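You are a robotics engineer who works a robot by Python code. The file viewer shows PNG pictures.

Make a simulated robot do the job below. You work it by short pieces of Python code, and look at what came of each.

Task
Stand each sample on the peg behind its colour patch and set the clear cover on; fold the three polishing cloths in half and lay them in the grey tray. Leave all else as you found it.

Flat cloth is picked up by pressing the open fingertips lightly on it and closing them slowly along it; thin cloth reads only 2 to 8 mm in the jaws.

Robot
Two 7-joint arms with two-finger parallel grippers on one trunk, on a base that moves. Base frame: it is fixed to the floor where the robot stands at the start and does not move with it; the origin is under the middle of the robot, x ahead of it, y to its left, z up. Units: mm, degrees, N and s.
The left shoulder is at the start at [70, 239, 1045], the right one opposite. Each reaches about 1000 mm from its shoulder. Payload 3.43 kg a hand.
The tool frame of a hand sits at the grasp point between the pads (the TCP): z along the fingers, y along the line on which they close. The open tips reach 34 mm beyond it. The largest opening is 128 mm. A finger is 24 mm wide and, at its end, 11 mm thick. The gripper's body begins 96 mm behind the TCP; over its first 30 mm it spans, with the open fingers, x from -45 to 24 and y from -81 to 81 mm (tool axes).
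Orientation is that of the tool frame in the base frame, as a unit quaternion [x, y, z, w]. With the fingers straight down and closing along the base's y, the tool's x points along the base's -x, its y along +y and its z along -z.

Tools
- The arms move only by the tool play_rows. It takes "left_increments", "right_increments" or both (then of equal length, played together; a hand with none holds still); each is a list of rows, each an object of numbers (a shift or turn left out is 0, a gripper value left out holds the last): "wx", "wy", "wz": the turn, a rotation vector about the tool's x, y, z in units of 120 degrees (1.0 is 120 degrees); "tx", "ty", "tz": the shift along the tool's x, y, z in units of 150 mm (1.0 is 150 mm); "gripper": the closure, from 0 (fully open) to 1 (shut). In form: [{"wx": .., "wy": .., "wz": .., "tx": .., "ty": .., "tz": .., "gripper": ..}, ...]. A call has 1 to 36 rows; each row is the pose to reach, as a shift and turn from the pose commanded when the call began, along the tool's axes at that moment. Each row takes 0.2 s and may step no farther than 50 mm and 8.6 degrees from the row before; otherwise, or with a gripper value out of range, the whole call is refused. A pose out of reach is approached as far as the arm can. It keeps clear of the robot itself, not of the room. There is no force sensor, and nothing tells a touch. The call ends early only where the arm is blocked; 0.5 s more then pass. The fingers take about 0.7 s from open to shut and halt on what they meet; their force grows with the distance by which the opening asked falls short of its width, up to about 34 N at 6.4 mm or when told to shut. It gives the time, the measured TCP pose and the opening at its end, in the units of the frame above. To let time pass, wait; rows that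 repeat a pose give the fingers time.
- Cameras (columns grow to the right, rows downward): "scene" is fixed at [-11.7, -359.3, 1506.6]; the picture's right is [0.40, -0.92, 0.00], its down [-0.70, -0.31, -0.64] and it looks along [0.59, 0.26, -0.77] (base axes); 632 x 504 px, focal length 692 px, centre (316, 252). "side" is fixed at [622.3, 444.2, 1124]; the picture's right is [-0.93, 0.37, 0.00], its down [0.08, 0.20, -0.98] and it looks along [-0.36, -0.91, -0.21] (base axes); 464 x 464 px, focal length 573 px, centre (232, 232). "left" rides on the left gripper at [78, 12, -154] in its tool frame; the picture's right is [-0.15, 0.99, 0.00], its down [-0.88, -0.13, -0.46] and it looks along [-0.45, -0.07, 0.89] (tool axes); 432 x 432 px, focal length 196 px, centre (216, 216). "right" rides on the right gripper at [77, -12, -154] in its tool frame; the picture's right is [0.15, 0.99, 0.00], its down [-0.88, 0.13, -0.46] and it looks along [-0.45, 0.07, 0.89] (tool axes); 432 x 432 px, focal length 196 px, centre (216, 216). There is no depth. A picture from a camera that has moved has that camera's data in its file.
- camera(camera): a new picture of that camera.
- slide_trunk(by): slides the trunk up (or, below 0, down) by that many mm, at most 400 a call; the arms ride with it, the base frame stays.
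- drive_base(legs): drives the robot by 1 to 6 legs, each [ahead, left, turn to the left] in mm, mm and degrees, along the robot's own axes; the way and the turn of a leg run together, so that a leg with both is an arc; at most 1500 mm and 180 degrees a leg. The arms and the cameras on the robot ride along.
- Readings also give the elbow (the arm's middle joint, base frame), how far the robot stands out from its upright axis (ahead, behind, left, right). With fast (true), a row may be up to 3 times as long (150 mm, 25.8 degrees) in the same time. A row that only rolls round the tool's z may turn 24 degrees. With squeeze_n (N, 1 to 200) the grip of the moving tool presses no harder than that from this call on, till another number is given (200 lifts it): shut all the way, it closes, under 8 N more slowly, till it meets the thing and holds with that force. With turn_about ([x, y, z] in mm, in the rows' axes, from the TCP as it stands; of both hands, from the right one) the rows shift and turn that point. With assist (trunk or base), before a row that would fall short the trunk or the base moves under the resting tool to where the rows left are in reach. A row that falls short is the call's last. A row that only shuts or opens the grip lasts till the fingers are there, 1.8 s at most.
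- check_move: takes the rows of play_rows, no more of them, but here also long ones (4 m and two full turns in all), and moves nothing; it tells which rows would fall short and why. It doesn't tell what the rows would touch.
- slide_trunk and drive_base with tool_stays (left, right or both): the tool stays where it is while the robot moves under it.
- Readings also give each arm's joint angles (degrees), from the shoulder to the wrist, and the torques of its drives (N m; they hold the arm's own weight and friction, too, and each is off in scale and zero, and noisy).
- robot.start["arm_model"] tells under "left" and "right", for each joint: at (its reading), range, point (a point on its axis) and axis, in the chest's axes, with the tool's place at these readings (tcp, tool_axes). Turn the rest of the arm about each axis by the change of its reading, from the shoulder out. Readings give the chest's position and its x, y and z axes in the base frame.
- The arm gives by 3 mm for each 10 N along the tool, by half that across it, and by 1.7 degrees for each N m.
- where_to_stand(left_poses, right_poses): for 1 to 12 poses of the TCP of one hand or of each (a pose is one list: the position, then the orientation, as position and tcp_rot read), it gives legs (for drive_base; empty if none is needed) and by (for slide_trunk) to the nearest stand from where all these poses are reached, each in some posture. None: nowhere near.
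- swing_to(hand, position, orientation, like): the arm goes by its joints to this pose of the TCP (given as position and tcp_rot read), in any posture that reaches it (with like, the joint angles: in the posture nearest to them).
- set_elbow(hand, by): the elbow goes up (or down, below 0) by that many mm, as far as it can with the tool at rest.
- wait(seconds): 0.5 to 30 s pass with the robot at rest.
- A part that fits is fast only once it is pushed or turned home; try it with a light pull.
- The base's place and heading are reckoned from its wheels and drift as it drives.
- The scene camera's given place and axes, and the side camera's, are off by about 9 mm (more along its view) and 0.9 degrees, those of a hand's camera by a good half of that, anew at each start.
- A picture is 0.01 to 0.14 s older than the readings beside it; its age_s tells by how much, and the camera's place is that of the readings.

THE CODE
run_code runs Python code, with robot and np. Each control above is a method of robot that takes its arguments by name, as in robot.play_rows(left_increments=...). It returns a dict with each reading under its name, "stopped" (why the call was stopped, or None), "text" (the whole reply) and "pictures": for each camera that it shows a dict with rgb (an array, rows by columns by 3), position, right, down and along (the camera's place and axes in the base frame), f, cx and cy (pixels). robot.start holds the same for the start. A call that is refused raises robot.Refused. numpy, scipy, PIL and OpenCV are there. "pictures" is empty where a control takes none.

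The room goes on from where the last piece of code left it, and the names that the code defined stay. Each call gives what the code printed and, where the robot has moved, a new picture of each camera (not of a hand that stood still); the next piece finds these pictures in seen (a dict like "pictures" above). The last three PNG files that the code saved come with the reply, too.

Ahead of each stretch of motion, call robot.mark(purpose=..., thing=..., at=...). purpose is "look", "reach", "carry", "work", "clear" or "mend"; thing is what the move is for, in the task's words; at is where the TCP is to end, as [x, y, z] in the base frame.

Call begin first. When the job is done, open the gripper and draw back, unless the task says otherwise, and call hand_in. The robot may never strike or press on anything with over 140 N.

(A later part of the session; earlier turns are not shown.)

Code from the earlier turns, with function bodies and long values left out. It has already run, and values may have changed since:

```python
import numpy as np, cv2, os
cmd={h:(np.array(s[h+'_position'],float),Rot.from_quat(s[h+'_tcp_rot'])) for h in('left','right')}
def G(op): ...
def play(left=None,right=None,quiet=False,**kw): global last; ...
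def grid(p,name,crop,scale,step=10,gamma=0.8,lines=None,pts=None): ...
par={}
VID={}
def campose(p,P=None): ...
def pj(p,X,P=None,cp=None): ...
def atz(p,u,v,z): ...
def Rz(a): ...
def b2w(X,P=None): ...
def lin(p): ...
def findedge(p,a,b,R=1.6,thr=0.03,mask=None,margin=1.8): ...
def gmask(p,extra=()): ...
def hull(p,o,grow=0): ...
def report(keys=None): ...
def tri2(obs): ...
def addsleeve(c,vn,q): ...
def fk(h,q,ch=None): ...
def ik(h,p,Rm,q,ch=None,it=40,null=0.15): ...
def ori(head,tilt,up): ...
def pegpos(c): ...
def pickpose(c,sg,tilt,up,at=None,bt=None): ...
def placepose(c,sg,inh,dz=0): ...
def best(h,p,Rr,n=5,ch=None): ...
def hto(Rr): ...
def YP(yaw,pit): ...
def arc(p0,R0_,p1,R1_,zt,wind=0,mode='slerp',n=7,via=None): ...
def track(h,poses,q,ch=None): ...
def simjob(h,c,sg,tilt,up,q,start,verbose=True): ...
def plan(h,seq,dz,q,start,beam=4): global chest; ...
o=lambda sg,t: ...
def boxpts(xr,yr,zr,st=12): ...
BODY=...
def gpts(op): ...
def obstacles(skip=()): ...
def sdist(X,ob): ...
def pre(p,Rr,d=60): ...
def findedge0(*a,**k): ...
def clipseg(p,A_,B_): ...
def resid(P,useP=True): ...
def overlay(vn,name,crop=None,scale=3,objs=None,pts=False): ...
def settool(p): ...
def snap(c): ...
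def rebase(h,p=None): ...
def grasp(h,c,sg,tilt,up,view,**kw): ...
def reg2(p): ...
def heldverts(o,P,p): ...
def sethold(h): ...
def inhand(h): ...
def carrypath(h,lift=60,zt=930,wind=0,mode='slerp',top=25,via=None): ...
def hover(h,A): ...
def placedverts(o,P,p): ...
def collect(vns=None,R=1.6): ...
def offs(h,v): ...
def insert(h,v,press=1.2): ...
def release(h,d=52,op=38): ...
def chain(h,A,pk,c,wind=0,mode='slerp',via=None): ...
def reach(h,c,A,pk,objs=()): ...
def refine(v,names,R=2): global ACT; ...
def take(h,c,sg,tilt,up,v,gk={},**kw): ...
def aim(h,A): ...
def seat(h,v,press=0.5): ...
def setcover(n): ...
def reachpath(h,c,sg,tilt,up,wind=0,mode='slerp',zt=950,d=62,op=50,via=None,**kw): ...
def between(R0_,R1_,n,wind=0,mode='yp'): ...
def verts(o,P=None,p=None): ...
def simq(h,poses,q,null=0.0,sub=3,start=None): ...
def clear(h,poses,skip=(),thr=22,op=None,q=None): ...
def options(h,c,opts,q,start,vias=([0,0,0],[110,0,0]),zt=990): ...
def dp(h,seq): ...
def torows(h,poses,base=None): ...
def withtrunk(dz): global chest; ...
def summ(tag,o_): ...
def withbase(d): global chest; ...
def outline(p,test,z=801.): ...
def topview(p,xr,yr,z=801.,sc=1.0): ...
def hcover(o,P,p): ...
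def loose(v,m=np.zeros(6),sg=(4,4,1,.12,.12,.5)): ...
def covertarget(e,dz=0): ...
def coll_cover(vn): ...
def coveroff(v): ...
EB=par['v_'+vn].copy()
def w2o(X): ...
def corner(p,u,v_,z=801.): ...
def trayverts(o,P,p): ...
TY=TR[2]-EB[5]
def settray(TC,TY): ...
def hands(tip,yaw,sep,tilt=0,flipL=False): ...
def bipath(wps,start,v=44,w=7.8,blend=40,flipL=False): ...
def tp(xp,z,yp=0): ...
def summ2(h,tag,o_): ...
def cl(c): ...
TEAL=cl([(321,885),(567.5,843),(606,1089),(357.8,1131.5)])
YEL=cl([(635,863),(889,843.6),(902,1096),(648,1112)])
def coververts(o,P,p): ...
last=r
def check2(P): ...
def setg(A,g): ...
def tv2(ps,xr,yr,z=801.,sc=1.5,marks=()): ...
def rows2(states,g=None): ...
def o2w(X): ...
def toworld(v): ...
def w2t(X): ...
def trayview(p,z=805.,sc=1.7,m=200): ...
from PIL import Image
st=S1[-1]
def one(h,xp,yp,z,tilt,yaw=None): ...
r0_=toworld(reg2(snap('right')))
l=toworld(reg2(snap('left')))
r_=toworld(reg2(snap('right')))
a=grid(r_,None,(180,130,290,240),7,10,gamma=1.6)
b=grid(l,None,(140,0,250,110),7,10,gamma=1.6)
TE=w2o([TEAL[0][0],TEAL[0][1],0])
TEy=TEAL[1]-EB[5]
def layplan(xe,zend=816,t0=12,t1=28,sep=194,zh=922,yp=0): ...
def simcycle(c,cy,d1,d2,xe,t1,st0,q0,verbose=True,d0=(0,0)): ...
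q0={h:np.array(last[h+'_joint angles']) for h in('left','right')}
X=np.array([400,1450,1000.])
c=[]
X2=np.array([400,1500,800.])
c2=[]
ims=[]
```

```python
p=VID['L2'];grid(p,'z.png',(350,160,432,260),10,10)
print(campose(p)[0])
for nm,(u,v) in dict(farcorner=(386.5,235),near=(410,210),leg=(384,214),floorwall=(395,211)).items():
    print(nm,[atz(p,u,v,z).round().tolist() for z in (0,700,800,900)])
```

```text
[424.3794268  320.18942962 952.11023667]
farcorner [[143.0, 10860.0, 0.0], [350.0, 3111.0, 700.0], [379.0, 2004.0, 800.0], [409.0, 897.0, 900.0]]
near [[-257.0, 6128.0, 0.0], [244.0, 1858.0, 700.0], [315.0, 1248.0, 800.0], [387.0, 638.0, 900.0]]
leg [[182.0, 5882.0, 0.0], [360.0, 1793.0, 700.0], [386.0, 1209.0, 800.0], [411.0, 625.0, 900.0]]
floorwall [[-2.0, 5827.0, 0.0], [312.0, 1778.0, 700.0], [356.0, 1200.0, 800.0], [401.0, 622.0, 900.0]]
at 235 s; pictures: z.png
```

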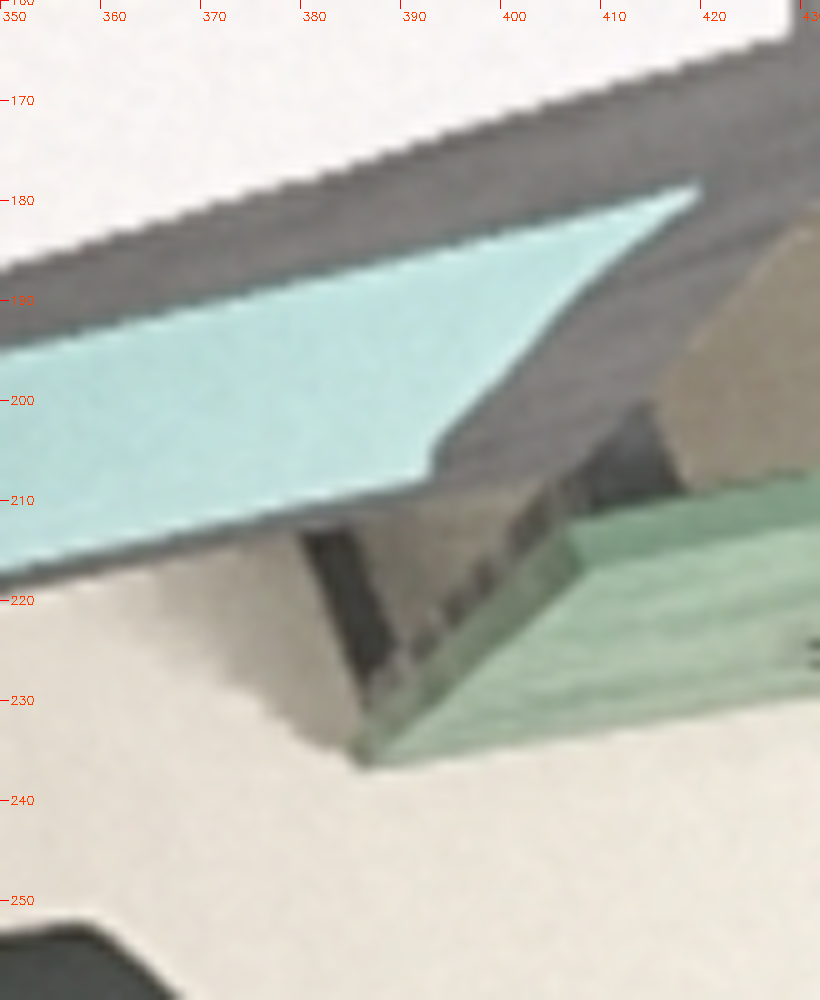

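```python
e=simcycle(TE,TEy,(10,445),(40,-20),-52,30,st,q0)
# sweep of the resting hands along the drive
for h in('left','right'):
    p_,R_=cmd[h];O=obstacles();best={}
    for f in np.linspace(0,1,20):
        X=np.r_[gpts(34),BODY]@R_.as_matrix().T+p_+f*np.array([10,445,0])
        for n in('cover','knob','rimL','rimN','wall'): best[n]=min(best.get(n,1e9),round(sdist(X,O[n])))
    print(h,best)
print({k:last[k] for k in last if 'base' in k.lower() or 'chest' in k}); print(last['text'])
```

```text
left approach 14 err 0 margin 15 j 4 [ 82.  52. -91. 128. -98.  87. -23.] [ 365. 1408. 1090.]
   right approach 14 err 0 margin 19 j 4 [ 104.    6. -115.  117.   93.  -63.   27.] [ 503.  599. 1220.]
   left lift 5 err 0 margin 15 j 4 [ 98.  51. -82. 127. -77.  98. -23.] [ 368. 1404. 1176.]
   right lift 5 err 0 margin 27 j 4 [ 117.   10. -102.  115.  112.  -73.   19.] [ 468.  571. 1317.]
   left carry 12 err 0 margin 17 j 6 [100.  -1. -88.  63. -94.  93. -14.] [ 502. 1053. 1202.]
   right carry 12 err 0 margin 29 j 4 [ 109.   36. -106.   76.  100.  -78.  -63.] [ 435.  389. 1238.]
   left lay 17 err 0 margin 19 j 2 [  91.   -4. -103.  105. -118.   93.   33.] [ 536.  569. 1127.]
clearances 17 rows {'fing/floor': (1, 16), 'fing/table': (4, 16), 'body/cover': (19, 16)} end q [  91.   -4. -103.  105. -118.   93.   33.] elbow [ 536.  569. 1127.] ik err 0.0
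   right lay 17 err 0 margin 17 j 4 [  98.   63. -115.  127.   54.  -58.  -26.] [ 340. -220. 1148.]
clearances 17 rows {'fing/floor': (1, 16), 'fing/table': (4, 16)} end q [  98.   63. -115.  127.   54.  -58.  -26.] elbow [ 340. -220. 1148.] ik err 0.0
left {'cover': 65, 'knob': 94, 'rimL': 51, 'rimN': 58, 'wall': 321}
right {'cover': 108, 'knob': 127, 'rimL': 51, 'rimN': 58, 'wall': 262}
{'chest position': [5.1, 402.8, 1130.0], 'chest axes': [[1.0, 0.0073, -0.004], [-0.0073, 1.0, 0.0019], [0.004, -0.0019, 1.0]]}
t: 234.6
left_position: [539.0, 265.1, 930.3]
left_tcp_rot: [0.77, -0.622, 0.087, -0.112]
left_opening: 34.0
left_joint angles: [95.1, -3.5, -91.0, 96.5, -100.3, 94.3, 21.2]
left_joint torques: [18.45, -0.65, 10.04, -0.91, -0.17, 0.01, 0.03]
left_elbow: [493.0, 589.0, 1168.0]
right_position: [581.4, 75.1, 929.2]
right_tcp_rot: [0.77, -0.622, 0.087, -0.11]
right_opening: 34.0
right_joint angles: [115.8, 60.1, -118.9, 118.6, 86.4, -67.1, -43.8]
right_joint torques: [21.33, -8.21, 8.84, -1.68, -0.04, 0.09, 0.0]
right_elbow: [296.0, -190.0, 1220.0]
right joints allow a turn about the tool's z of: [210.0, -120.0]
trunk travel left (down, up): [-611.0, 329.0]
robot x, y, heading: [1.0, 404.8, 0.2]
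stands out: [620.0, 300.0, 300.0, 680.0]
chest position: [5.1, 402.8, 1130.0]
chest axes: [[1.0, 0.0073, -0.004], [-0.0073, 1.0, 0.0019], [0.004, -0.0019, 1.0]]
at 235 s; pictures: none, as the robot has not moved
```

```python
H=hands(TE*[1,1,0]+[0,0,799],TEy,196,0)
robot.mark(purpose='reach',thing='teal polishing cloth',at=[float(x) for x in H['left'][0]])
r=robot.drive_base(legs=[[11,445,0]]);last=r;print(r['stopped'],r['robot x, y, heading'],r['stands out'])
l=toworld(reg2(rebase('left')));r_=toworld(reg2(rebase('right')))
print(cmd['left'][0],cmd['right'][0])
sc=reg2(snap('scene'))
Image.fromarray(np.hstack([l['rgb'],r_['rgb']])).resize((1728,864),Image.LANCZOS).save('lr.png')
grid(sc,'sc.png',(0,30,330,260),4,20)
```

```text
None [10.6, 850.7, 0.8] [620.0, 300.0, 300.0, 680.0]
[546.9666632  716.44247387 930.23304556] [591.38026818 526.76584567 929.71048912]
at 237 s; pictures: scene, right, left, side, lr.png, sc.png
```

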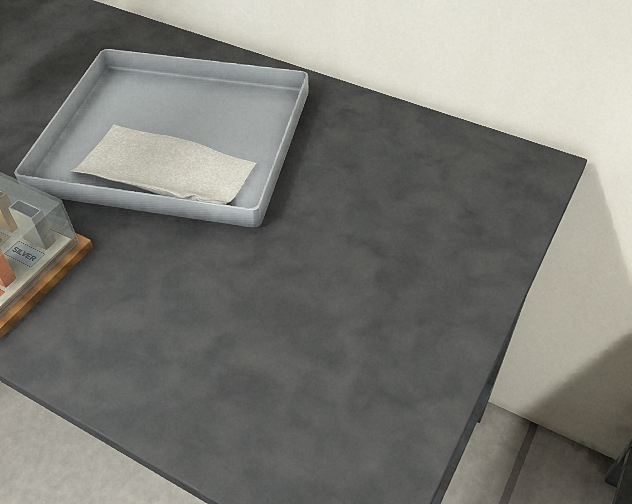

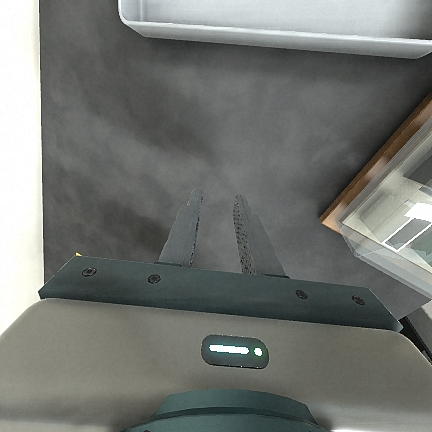

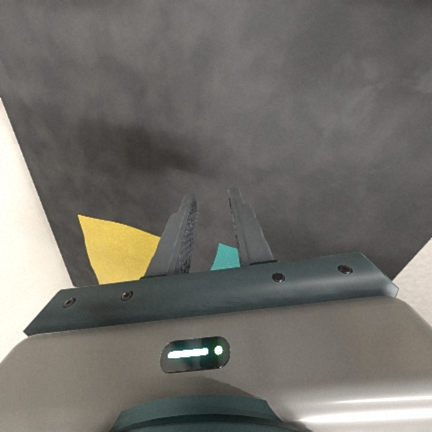

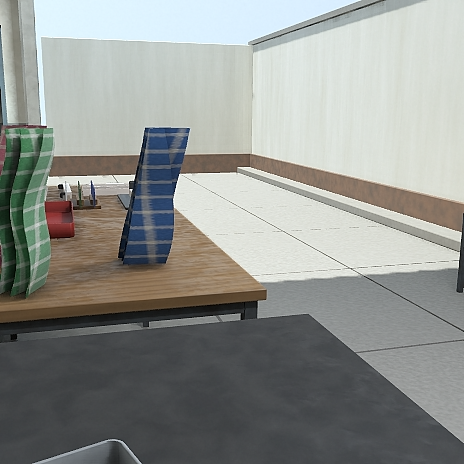

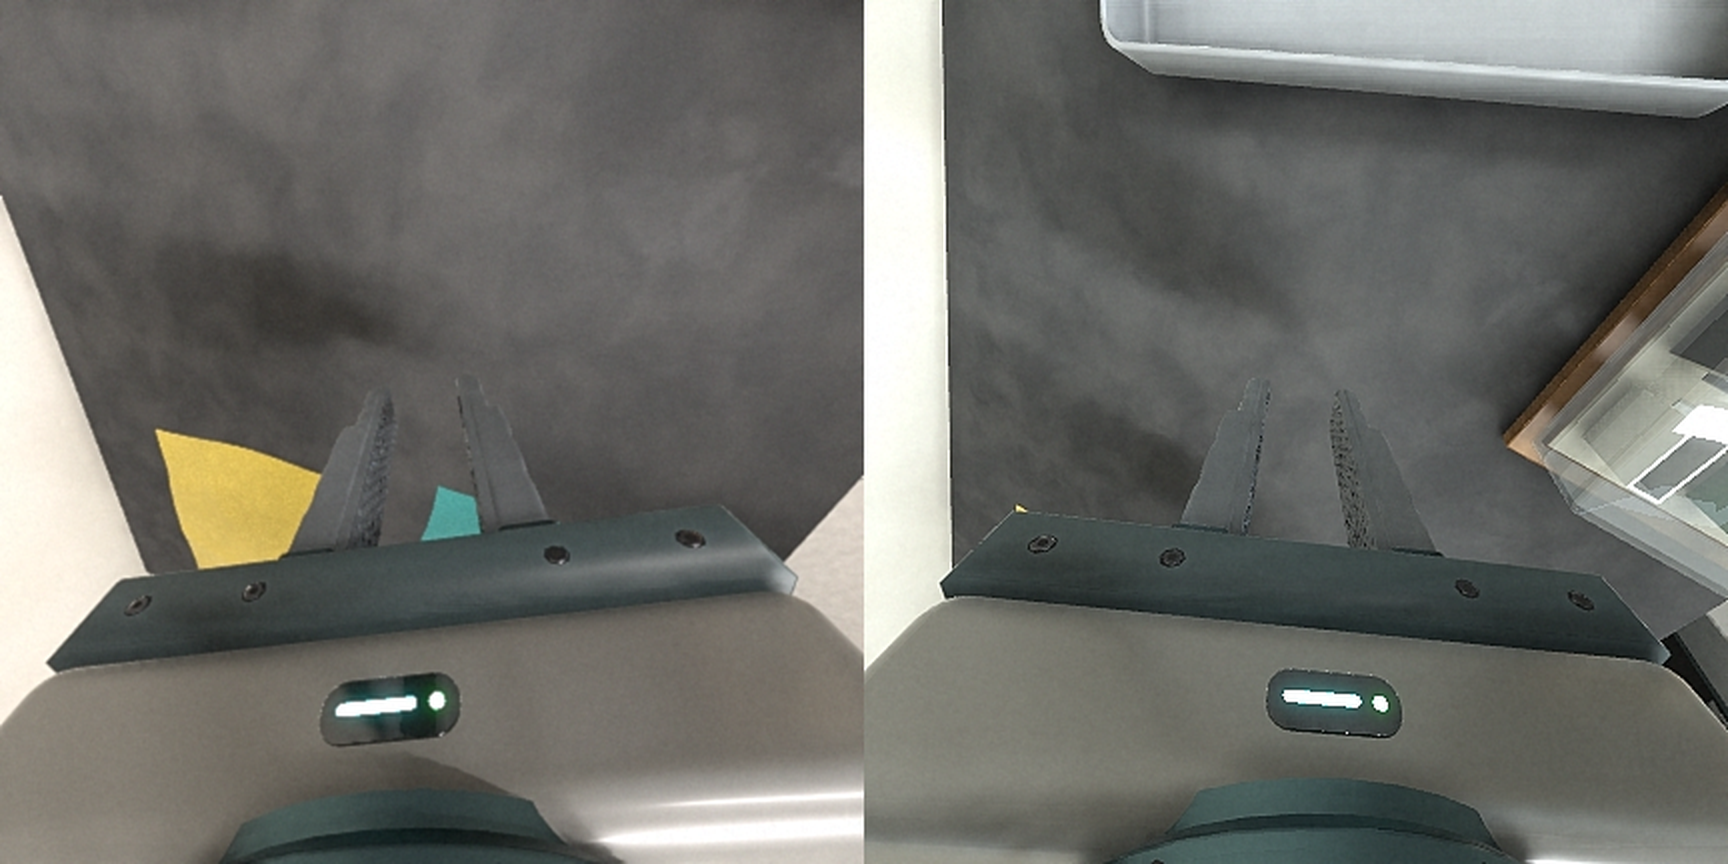

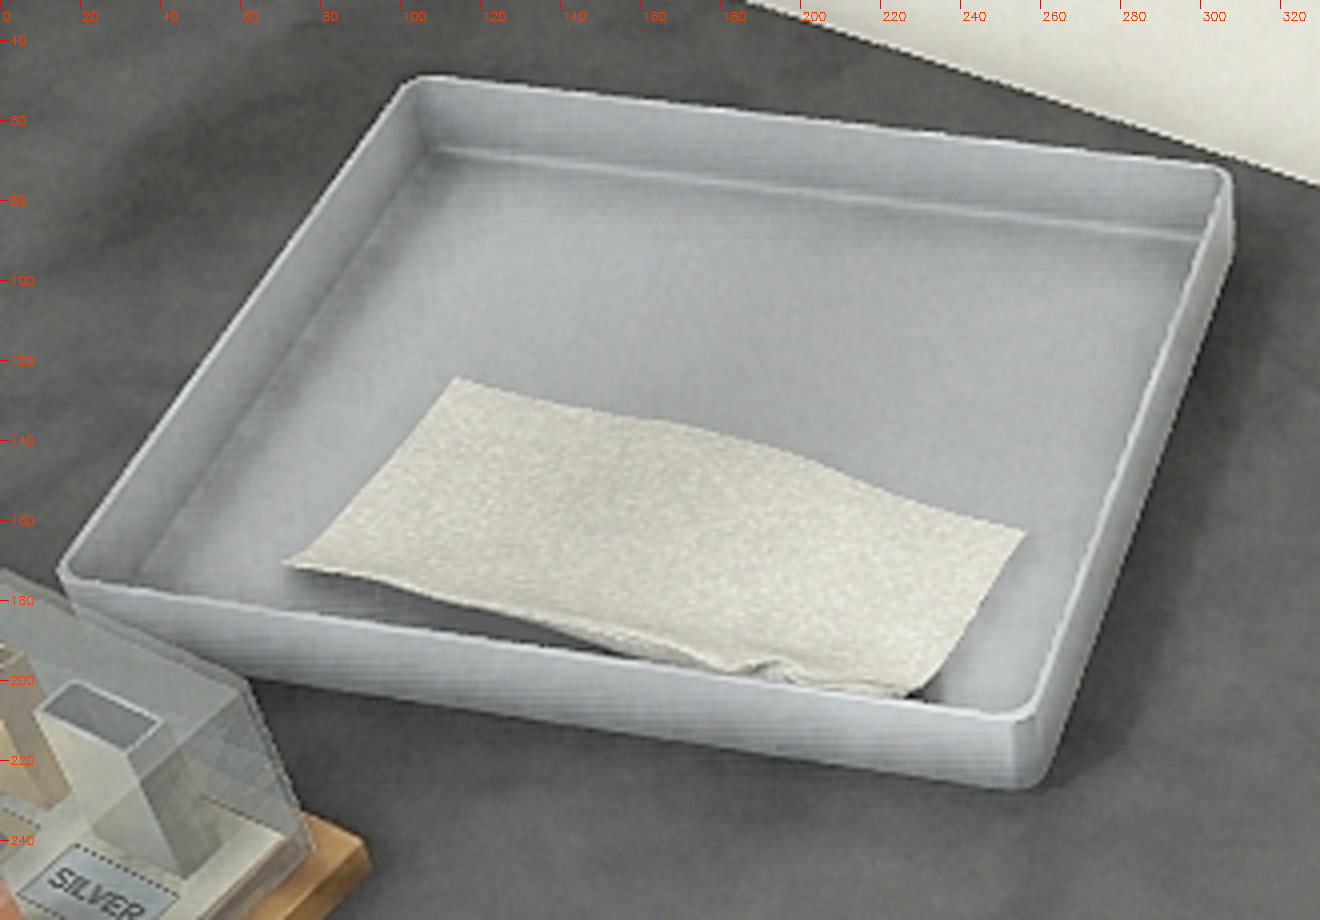

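```python
L81,R82=VID['L81'],VID['R82']
grid(sc,'z.png',(60,110,270,220),7,10,gamma=1.5)
grid(L81,'z2.png',(140,120,260,220),8,10,gamma=1.5)
print('teal FR',atz(l,220,243.3,800.5),'yel FR',atz(l,78.5,214.5,800.5))
```

```text
teal FR [567.03011601 845.23171399 800.5       ] yel FR [885.22703604 848.02054107 800.5       ]
at 237 s; pictures: z.png, z2.png
```

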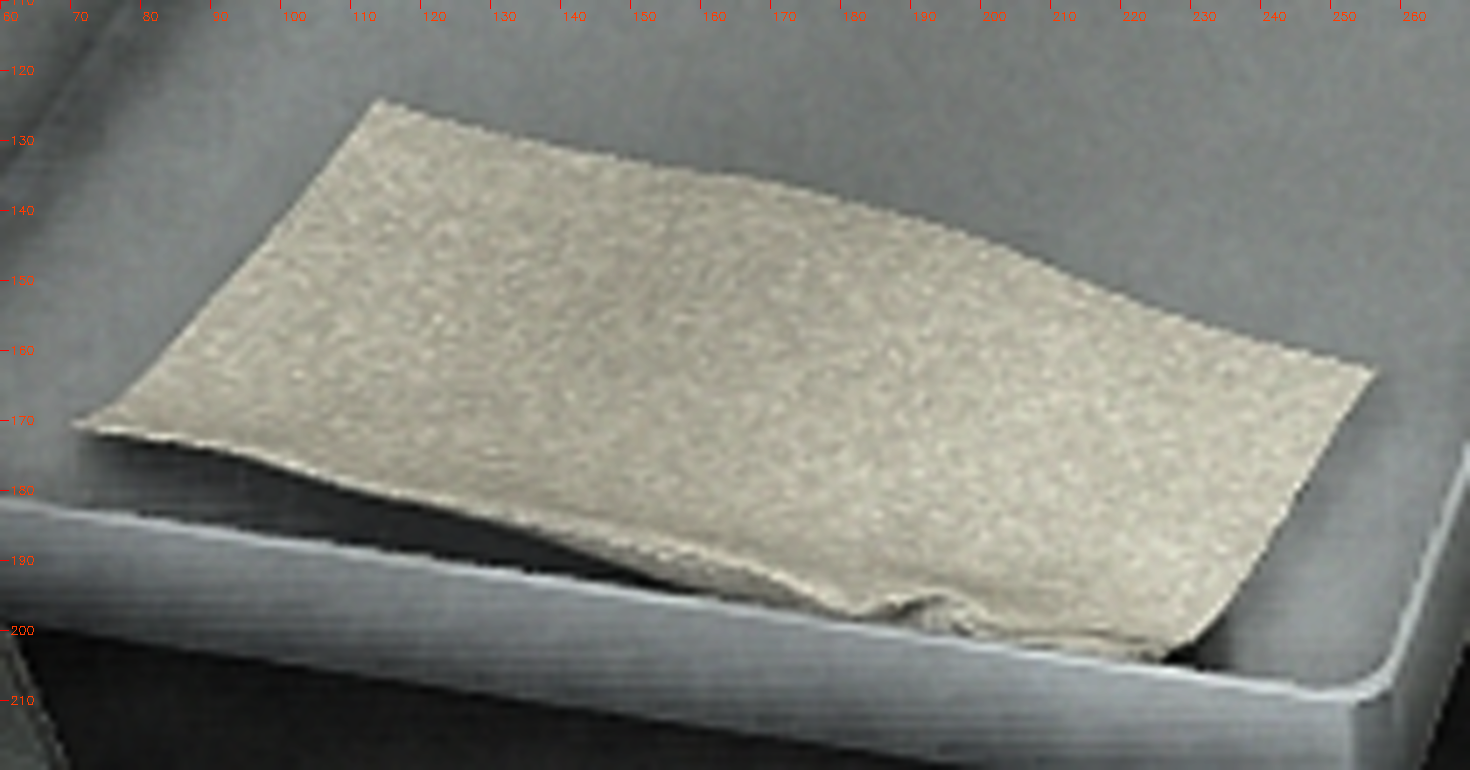

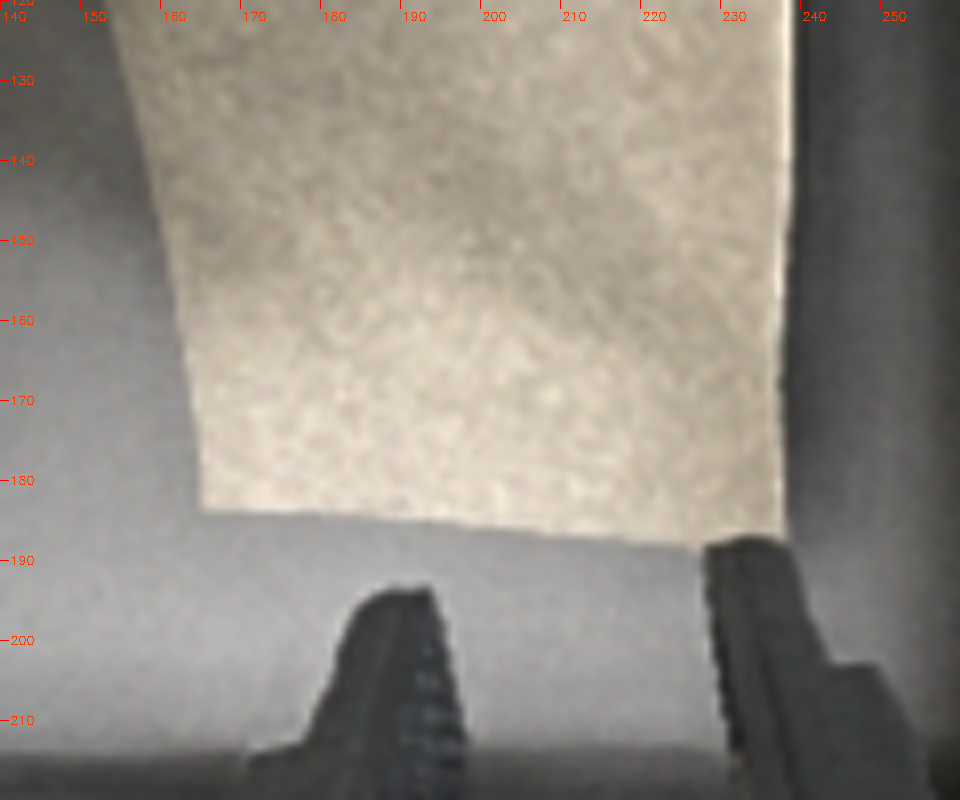

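```python
print([ (n,par.get('v_'+n)) for n in VID if n[0]=='S'][-3:])
for nm,obs in dict(freeL=[(sc,113.7,124.2),(L81,165.2,183.8)],foldL=[(sc,70,170.7),(L81,238.7,190)],freeR=[(sc,256.7,162.9),(R82,195,142)],foldR=[(sc,222,204),(R82,270.5,183)],kink=[(sc,193,195),(R82,250,200)]).items():
    X,e=tri2(obs);print(nm,w2t(X),e)
```

```text
[('S70', None), ('S73', None), ('S85', None)]
freeL [  9.2 104.8 805.5] [[0.2, -0.1], [0.3, 0.2]]
foldL [-113.7  119.2  815.1] [[0.4, 0.0], [0.2, 0.4]]
freeR [ -31.4 -140.2  802.5] [[0.2, 0.0], [0.1, 0.3]]
foldR [-149.  -118.2  830.3] [[-4.7, -1.0], [0.6, -5.1]]
kink [-128.9  -76.2  817.2] [[1.0, 0.4], [-0.2, 1.0]]
at 237 s; pictures: none, as the robot has not moved
```

```python
def nowstate(sep=None):
    tips={h:cmd[h][0]+34*cmd[h][1].as_matrix()[:,2] for h in cmd};d=tips['left']-tips['right']
    z=cmd['left'][1].as_matrix()[:,2];yaw=np.degrees(np.arctan2(-d[0],d[1]))
    return ((tips['left']+tips['right'])/2,yaw,np.hypot(d[0],d[1]),np.degrees(np.arctan2(z@Rz(yaw)[:,0],-z[2])))
st=nowstate();print(st)
c=TE*[1,1,0]
P,S=bipath([(c+[8,-25,880],TEy+1,196,0),(c+[0,0,828],TEy,196,0)],st,blend=50)
P=rows2(S,list(np.linspace(G(36),G(48),len(S))))
for h in P: clear(h,P[h],thr=40)
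if check2(P):
    r=play(**P);st=S[-1]
    l=reg2(snap('left'));r_=reg2(snap('right'))
    Image.fromarray(tv2([l,r_],(280,650),(800,1180),sc=2.0,z=800.5,marks=[cmd['left'][0],cmd['right'][0]])).save('tv.png')
```

```text
(array([578.37135906, 623.67055972, 897.30489696]), np.float64(13.14546606677614), np.float64(194.86664863984757), np.float64(16.195618069959888))
clearances 12 rows {'fing/table': (28, 11)} end q [ 86.  51. -91. 128. -94.  88. -22.] elbow [ 368. 1410. 1110.] ik err 0.0
clearances 12 rows {'fing/table': (28, 11)} end q [ 105.    8. -112.  118.   95.  -66.   26.] elbow [ 499.  590. 1232.] ik err 0.0
every row is in reach
t 241.2 stopped None
left [476.1, 1087.1, 862.8] err [ 0.5 -2.   0.8] 0.0 open 48.0 q [86.0, 50.7, -90.3, 128.9, -94.3, 89.0, -21.9] elb [367.0, 1407.0, 1110.0]
right [443.4, 893.6, 861.9] err [-0.4 -2.1 -0.1] 0.3 open 48.0 q [105.1, 8.6, -111.0, 118.5, 94.7, -66.6, 26.2] elb [498.0, 585.0, 1230.0]
at 241 s; pictures: scene, right, left, side, tv.png
```

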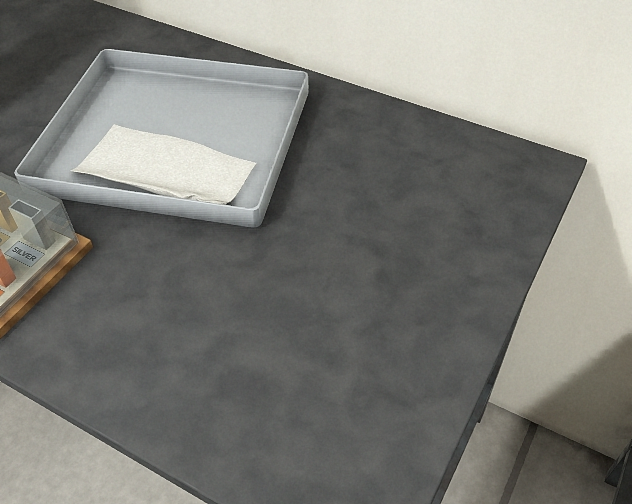

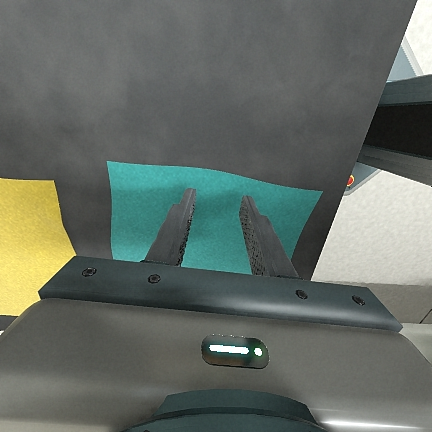

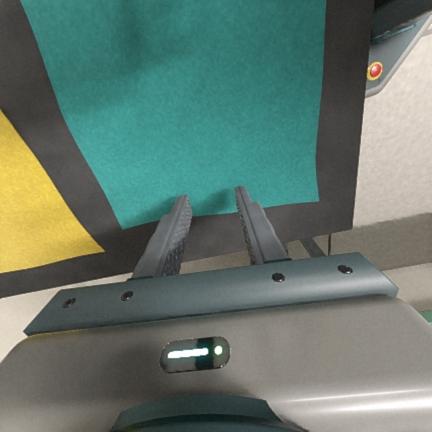

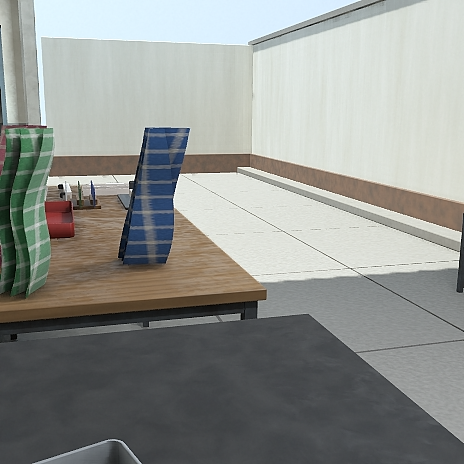

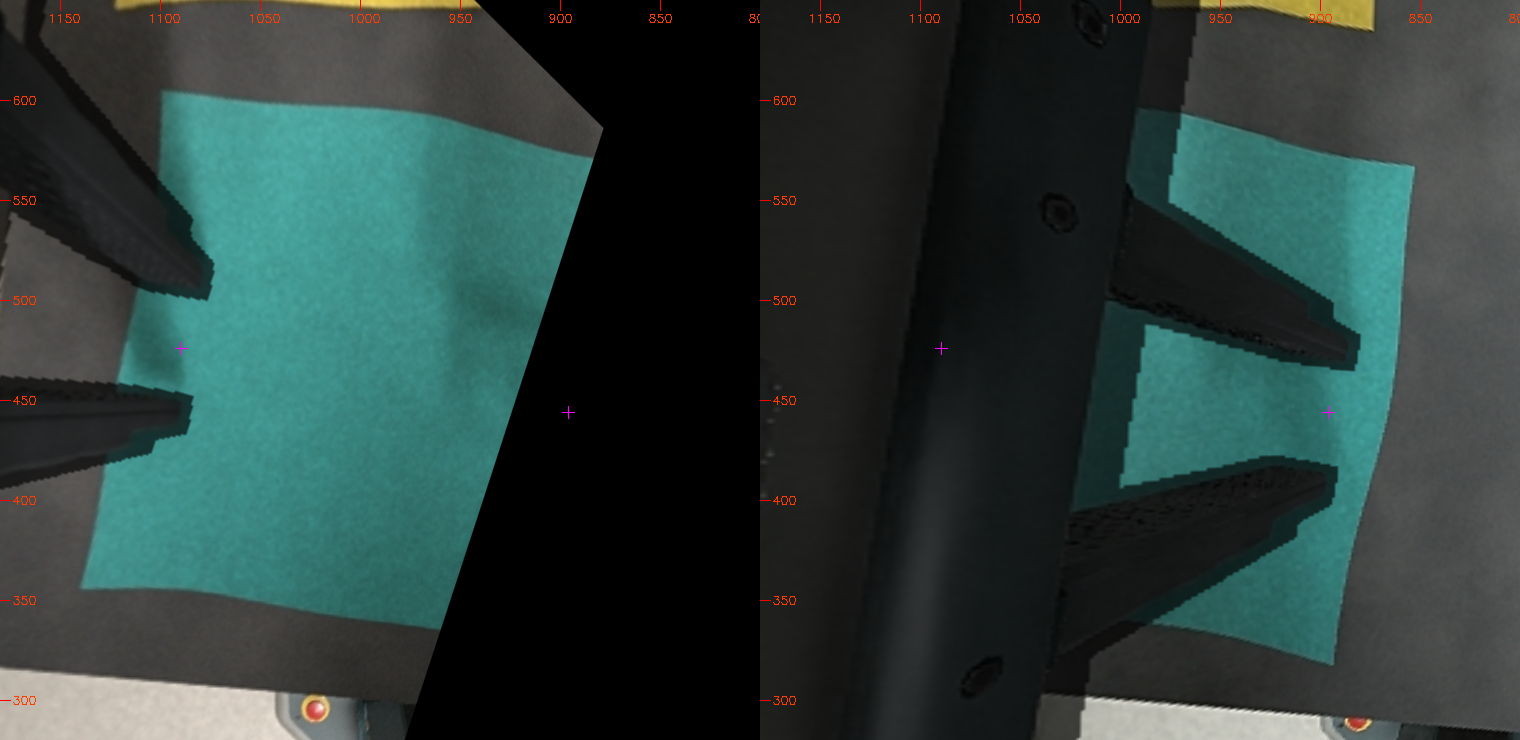

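```python
C4=np.array([corner(l,122,228,800.5),corner(l,320,201.5,800.5),corner(r_,107.5,160.7,800.5),corner(r_,322.5,191,800.5)]);print(C4)
cc=C4.mean(0);d=(C4[0]+C4[1]-C4[2]-C4[3])/2;cy=np.degrees(np.arctan2(-d[0],d[1]));print(cc,cy,np.linalg.norm(d))
print('yellow',corner(l,104,252,800.5),corner(r_,55,180.7,800.5))
CT=np.r_[cc+[1,0],0]
S=[(CT+[0,0,z],cy,196,0) for z in (820,810,804,801,799,799)]
P=rows2(S,G(48))
H=hands(*S[-1]);robot.mark(purpose='reach',thing='teal polishing cloth',at=[float(x) for x in H['left'][0]])
t0_={h:np.array(last[h+'_joint torques']) for h in P}
if abs(cy+8.7)<1 and np.hypot(*(cc-[461,996]))<3:
    r=play(**P);st=S[-1]
    for h in P: print(h,np.array(r[h+'_joint torques'])-t0_[h])
```

```text
[[ 604.1 1099.4]
 [ 355.8 1139.8]
 [ 566.9  852.8]
 [ 317.2  893.6]]
[461.  996.4] -8.74441490727937 249.29775370026897
yellow [ 645.7 1122.5] [635.1 873.6]
t 242.5 stopped None
left [478.1, 1091.0, 835.7] err [ 1.2 -2.3  2.7] 0.0 open 48.0 q [83.1, 51.1, -91.5, 128.0, -97.9, 87.3, -22.5] elb [363.0, 1409.0, 1094.0]
right [446.7, 897.4, 835.1] err [-0.4 -2.1  2.1] 0.1 open 48.0 q [102.9, 7.3, -113.3, 116.9, 92.0, -64.9, 26.1] elb [503.0, 594.0, 1214.0]
left [-1.47  1.79 -1.85  1.1   0.14 -0.01  0.06]
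right [-1.45 -0.69 -1.44  0.51 -0.07  0.18 -0.02]
at 243 s; pictures: scene, right, left, side
```

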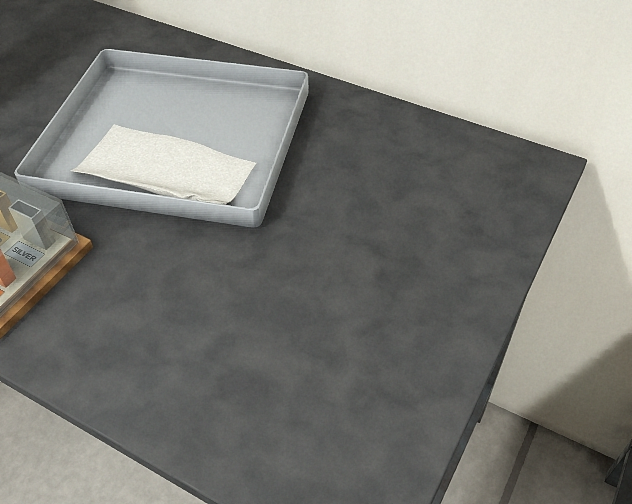

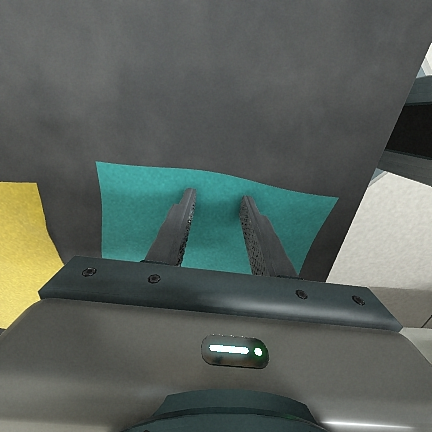

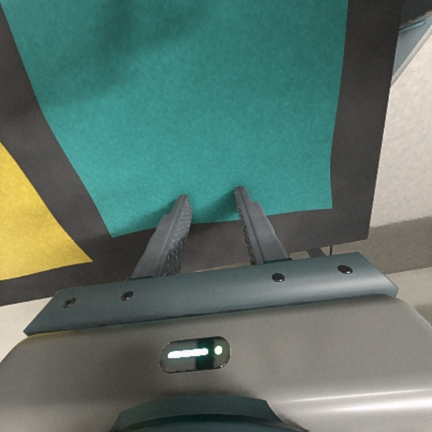

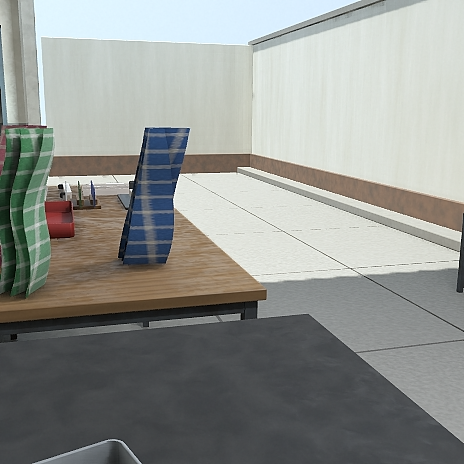

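```python
robot.mark(purpose='work',thing='teal polishing cloth: pinch up the fold',at=[float(x) for x in cmd['left'][0]])
gs=[G(o) for o in (41,34,27,20,13,6,0)]
r=play(**rows2([st]*len(gs),gs))
l=reg2(snap('left'));r_=reg2(snap('right'))
Image.fromarray(tv2([l,r_],(280,650),(800,1180),sc=2.0,z=800.5,marks=[cmd['left'][0],cmd['right'][0]])).save('tv.png')
```

```text
t 246.3 stopped None
left [477.5, 1090.7, 835.7] err [ 0.6 -2.6  2.7] 0.2 open 2.2 q [84.0, 51.2, -92.5, 128.1, -97.7, 86.5, -22.3] elb [364.0, 1409.0, 1098.0]
right [446.7, 897.7, 835.1] err [-0.4 -1.8  2.1] 0.2 open 2.0 q [103.0, 7.2, -113.3, 116.9, 92.0, -65.1, 26.0] elb [503.0, 594.0, 1213.0]
at 246 s; pictures: scene, right, left, side, tv.png
```

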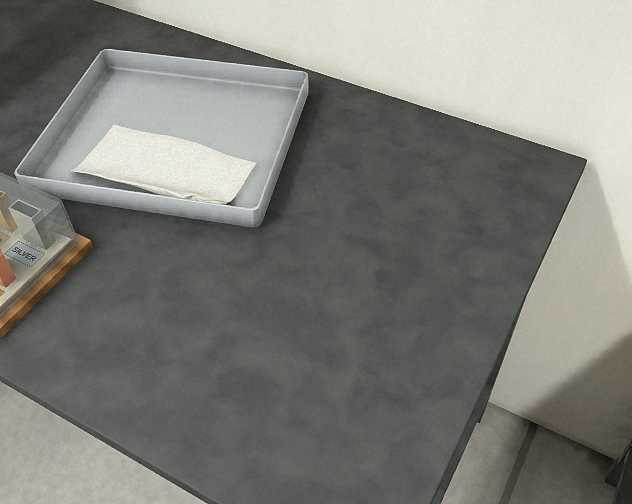

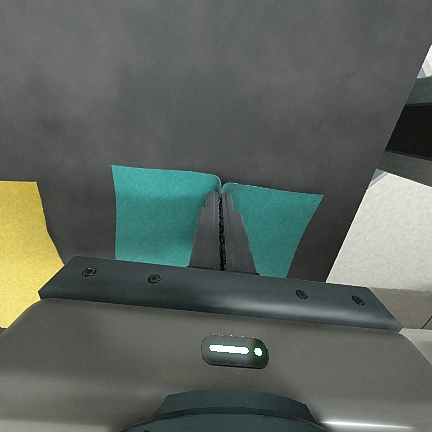

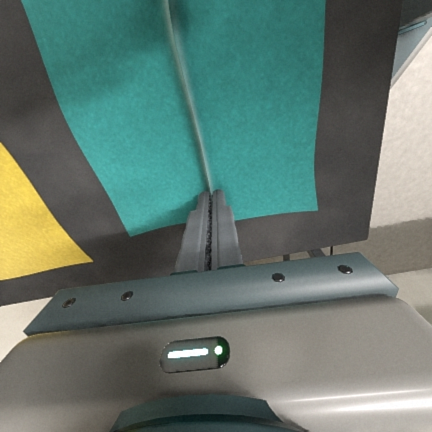

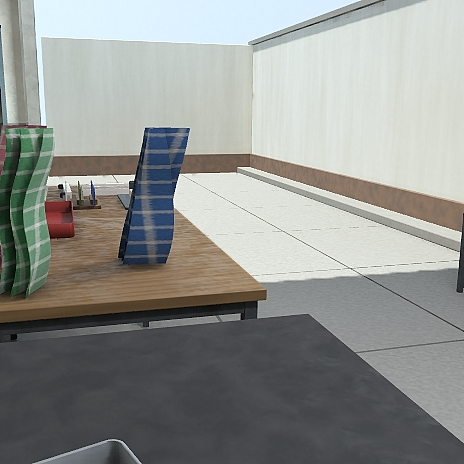

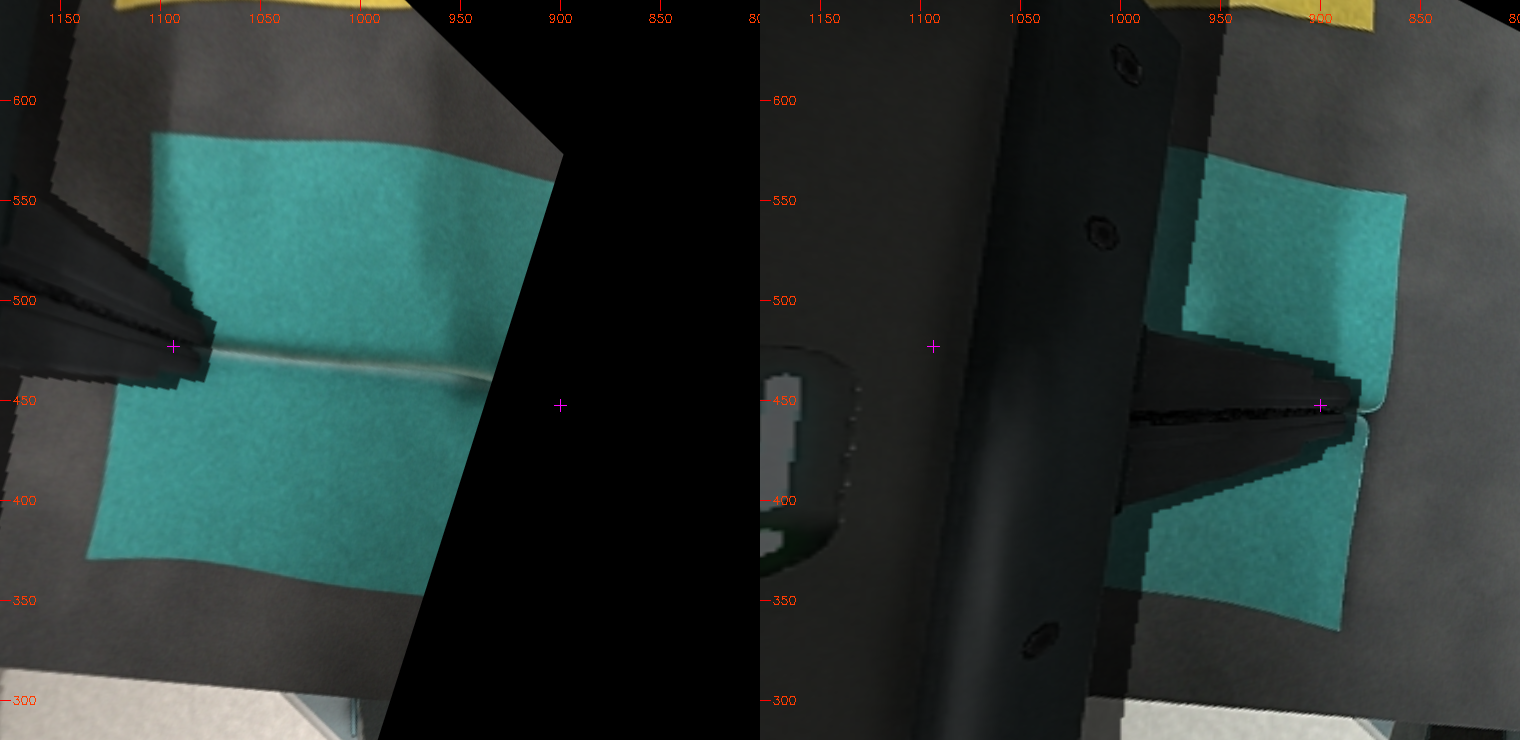

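```python
XE=-52
hov,SL=layplan(XE,t1=30,sep=195)
DD=np.array([30,-466,0.])
carry=(hov[0]*[1,1,0]-DD+[0,0,965],TY,195,12)
P1,S1=bipath([(CT+[0,0,925],cy,195,0)],st,v=24)
# one flowing path: slow at first, faster once the cloth is off the table
Sa=[(CT+[0,0,z],cy,196-min(1,(z-799)/60),0) for z in (806,822,844,868,892,914)]
_,Sb=bipath([(CT+[25,-18,948],cy+1.5,195,1),carry],Sa[-1],v=36,blend=40)
S=Sa+Sb[1:]
P=rows2(S)
print([np.linalg.norm(a[0]-b[0]).round() for a,b in zip(S[1:],S[:-1])])
for h in P: clear(h,P[h],thr=40)
H=hands(*SL[-1]);robot.mark(purpose='carry',thing='teal polishing cloth, folded, to the grey tray',at=[float(x) for x in H['left'][0]])
if check2(P):
    r=play(**P);st=S[-1]
    l=reg2(snap('left'));r_=reg2(snap('right'))
    Image.fromarray(np.hstack([l['rgb'],r_['rgb']])).resize((1728,864),Image.LANCZOS).save('lr.png')
```

```text
[np.float64(16.0), np.float64(22.0), np.float64(24.0), np.float64(24.0), np.float64(22.0), np.float64(45.0), np.float64(30.0), np.float64(31.0), np.float64(31.0), np.float64(31.0), np.float64(31.0), np.float64(31.0), np.float64(31.0), np.float64(31.0), np.float64(31.0), np.float64(31.0), np.float64(31.0), np.float64(31.0), np.float64(16.0)]
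clearances 20 rows {'fing/table': (6, 0)} end q [ 99.  -2. -90.  62. -94.  92. -15.] elbow [ 497. 1053. 1198.] ik err 0.0
clearances 20 rows {'fing/table': (6, 0)} end q [ 107.   36. -106.   76.  100.  -77.  -63.] elbow [ 434.  392. 1231.] ik err 0.0
every row is in reach
t 251.8 stopped None
left [724.2, 774.8, 998.8] err [ 0.9 -2.8  0.5] 0.2 open 2.0 q [99.2, -1.4, -88.7, 63.7, -94.2, 92.1, -13.7] elb [498.0, 1055.0, 1200.0]
right [764.0, 584.2, 997.9] err [-1.  -2.9 -0.4] 0.2 open 2.0 q [107.7, 37.2, -105.2, 78.2, 98.8, -77.8, -61.9] elb [430.0, 384.0, 1232.0]
at 252 s; pictures: scene, right, left, side, lr.png
```

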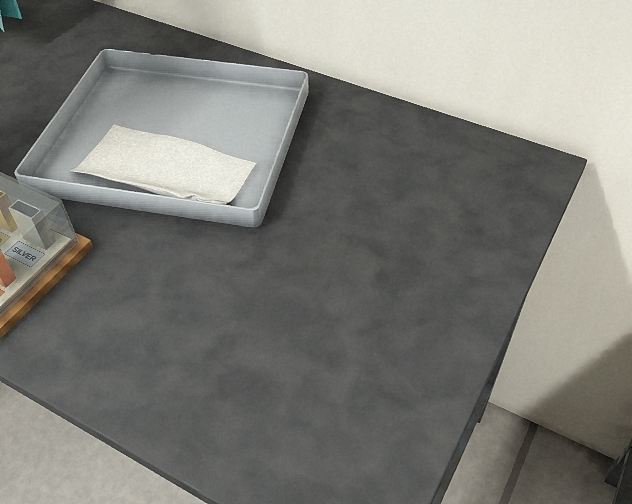

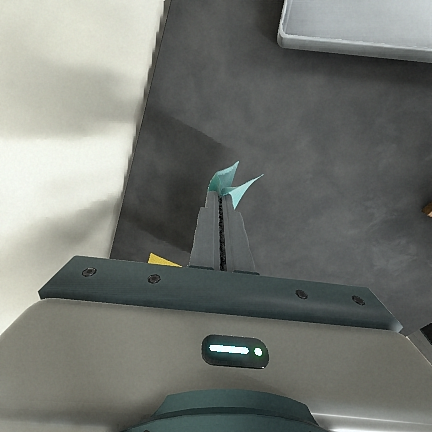

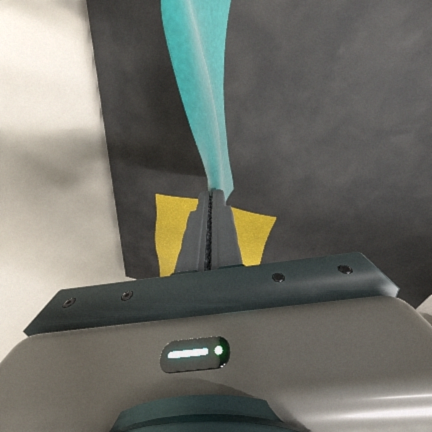

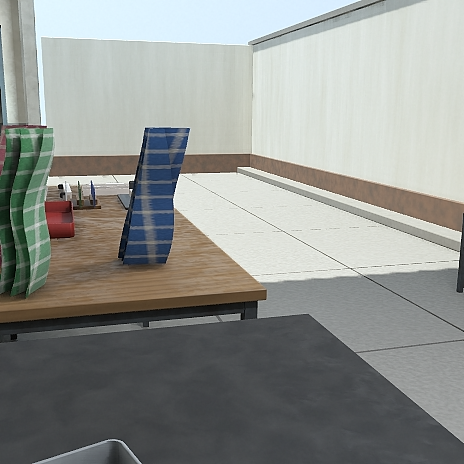

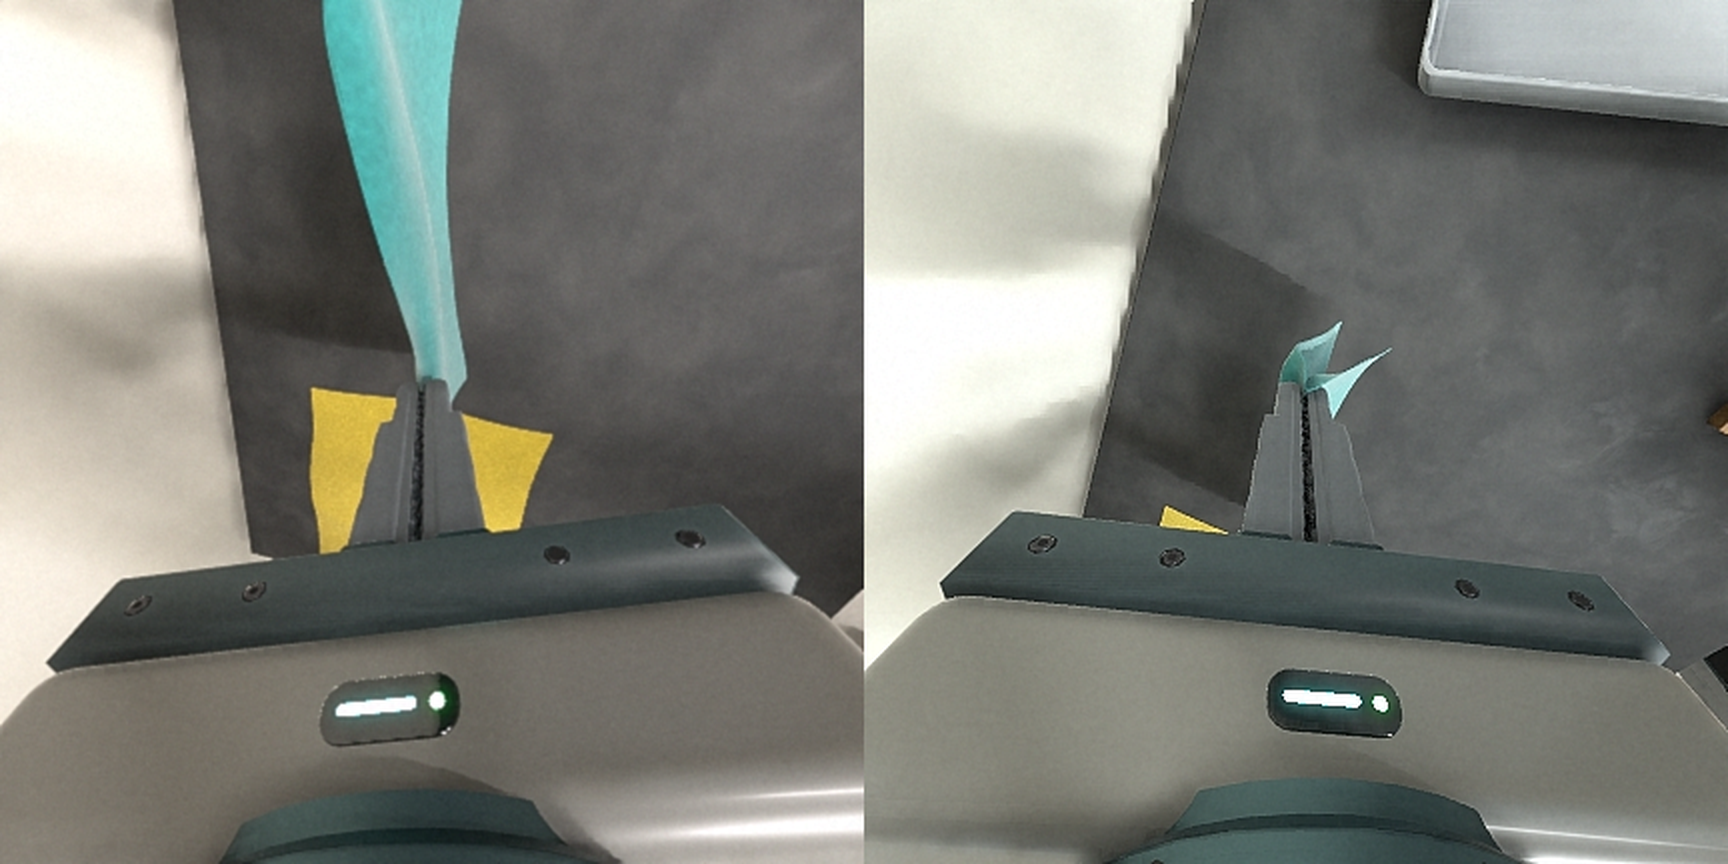

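```python
print('far edge',[atz(r_,u,v,800)[:2].round() for u,v in((165,0),(138,130),(111,255))])
O=obstacles();okk=True
for h in('left','right'):
    p_,R_=cmd[h];best={}
    for f in np.linspace(0,1,20):
        X=np.r_[gpts(2),BODY]@R_.as_matrix().T+p_+f*DD
        for n in('cover','knob','rimL','wall'): best[n]=min(best.get(n,1e9),round(sdist(X,O[n])))
    print(h,best);okk&=min(best.values())>30
hd=last['robot x, y, heading'][2];leg=Rz(hd).T@DD;print(leg)
if okk:
    r=robot.drive_base(legs=[[float(leg[0]),float(leg[1]),0]]);last=r;print(r['stopped'],r['robot x, y, heading'],r['stands out'])
    l=reg2(rebase('left'));r_=reg2(rebase('right'));sc=reg2(snap('scene'))
    print(nowstate(),hov)
    Image.fromarray(np.hstack([l['rgb'],r_['rgb']])).resize((1728,864),Image.LANCZOS).save('lr.png')
```

```text
far edge [array([959., 406.]), array([969., 590.]), array([992., 926.])]
left {'cover': 256, 'knob': 308, 'rimL': 123, 'wall': 105}
right {'cover': 278, 'knob': 334, 'rimL': 123, 'wall': 46}
[  23.49069968 -466.3734416     0.        ]
None [36.8, 385.3, 1.1] [800.0, 300.0, 300.0, 560.0]
(array([781.81975249, 220.02986886, 964.76941734]), np.float64(12.57702551990344), np.float64(194.44778439653237), np.float64(12.08354655810047)) (array([781.08689683, 217.85209745, 922.        ]), np.float64(12.358440625513376), 195, 12)
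at 256 s; pictures: scene, right, left, side, lr.png
```

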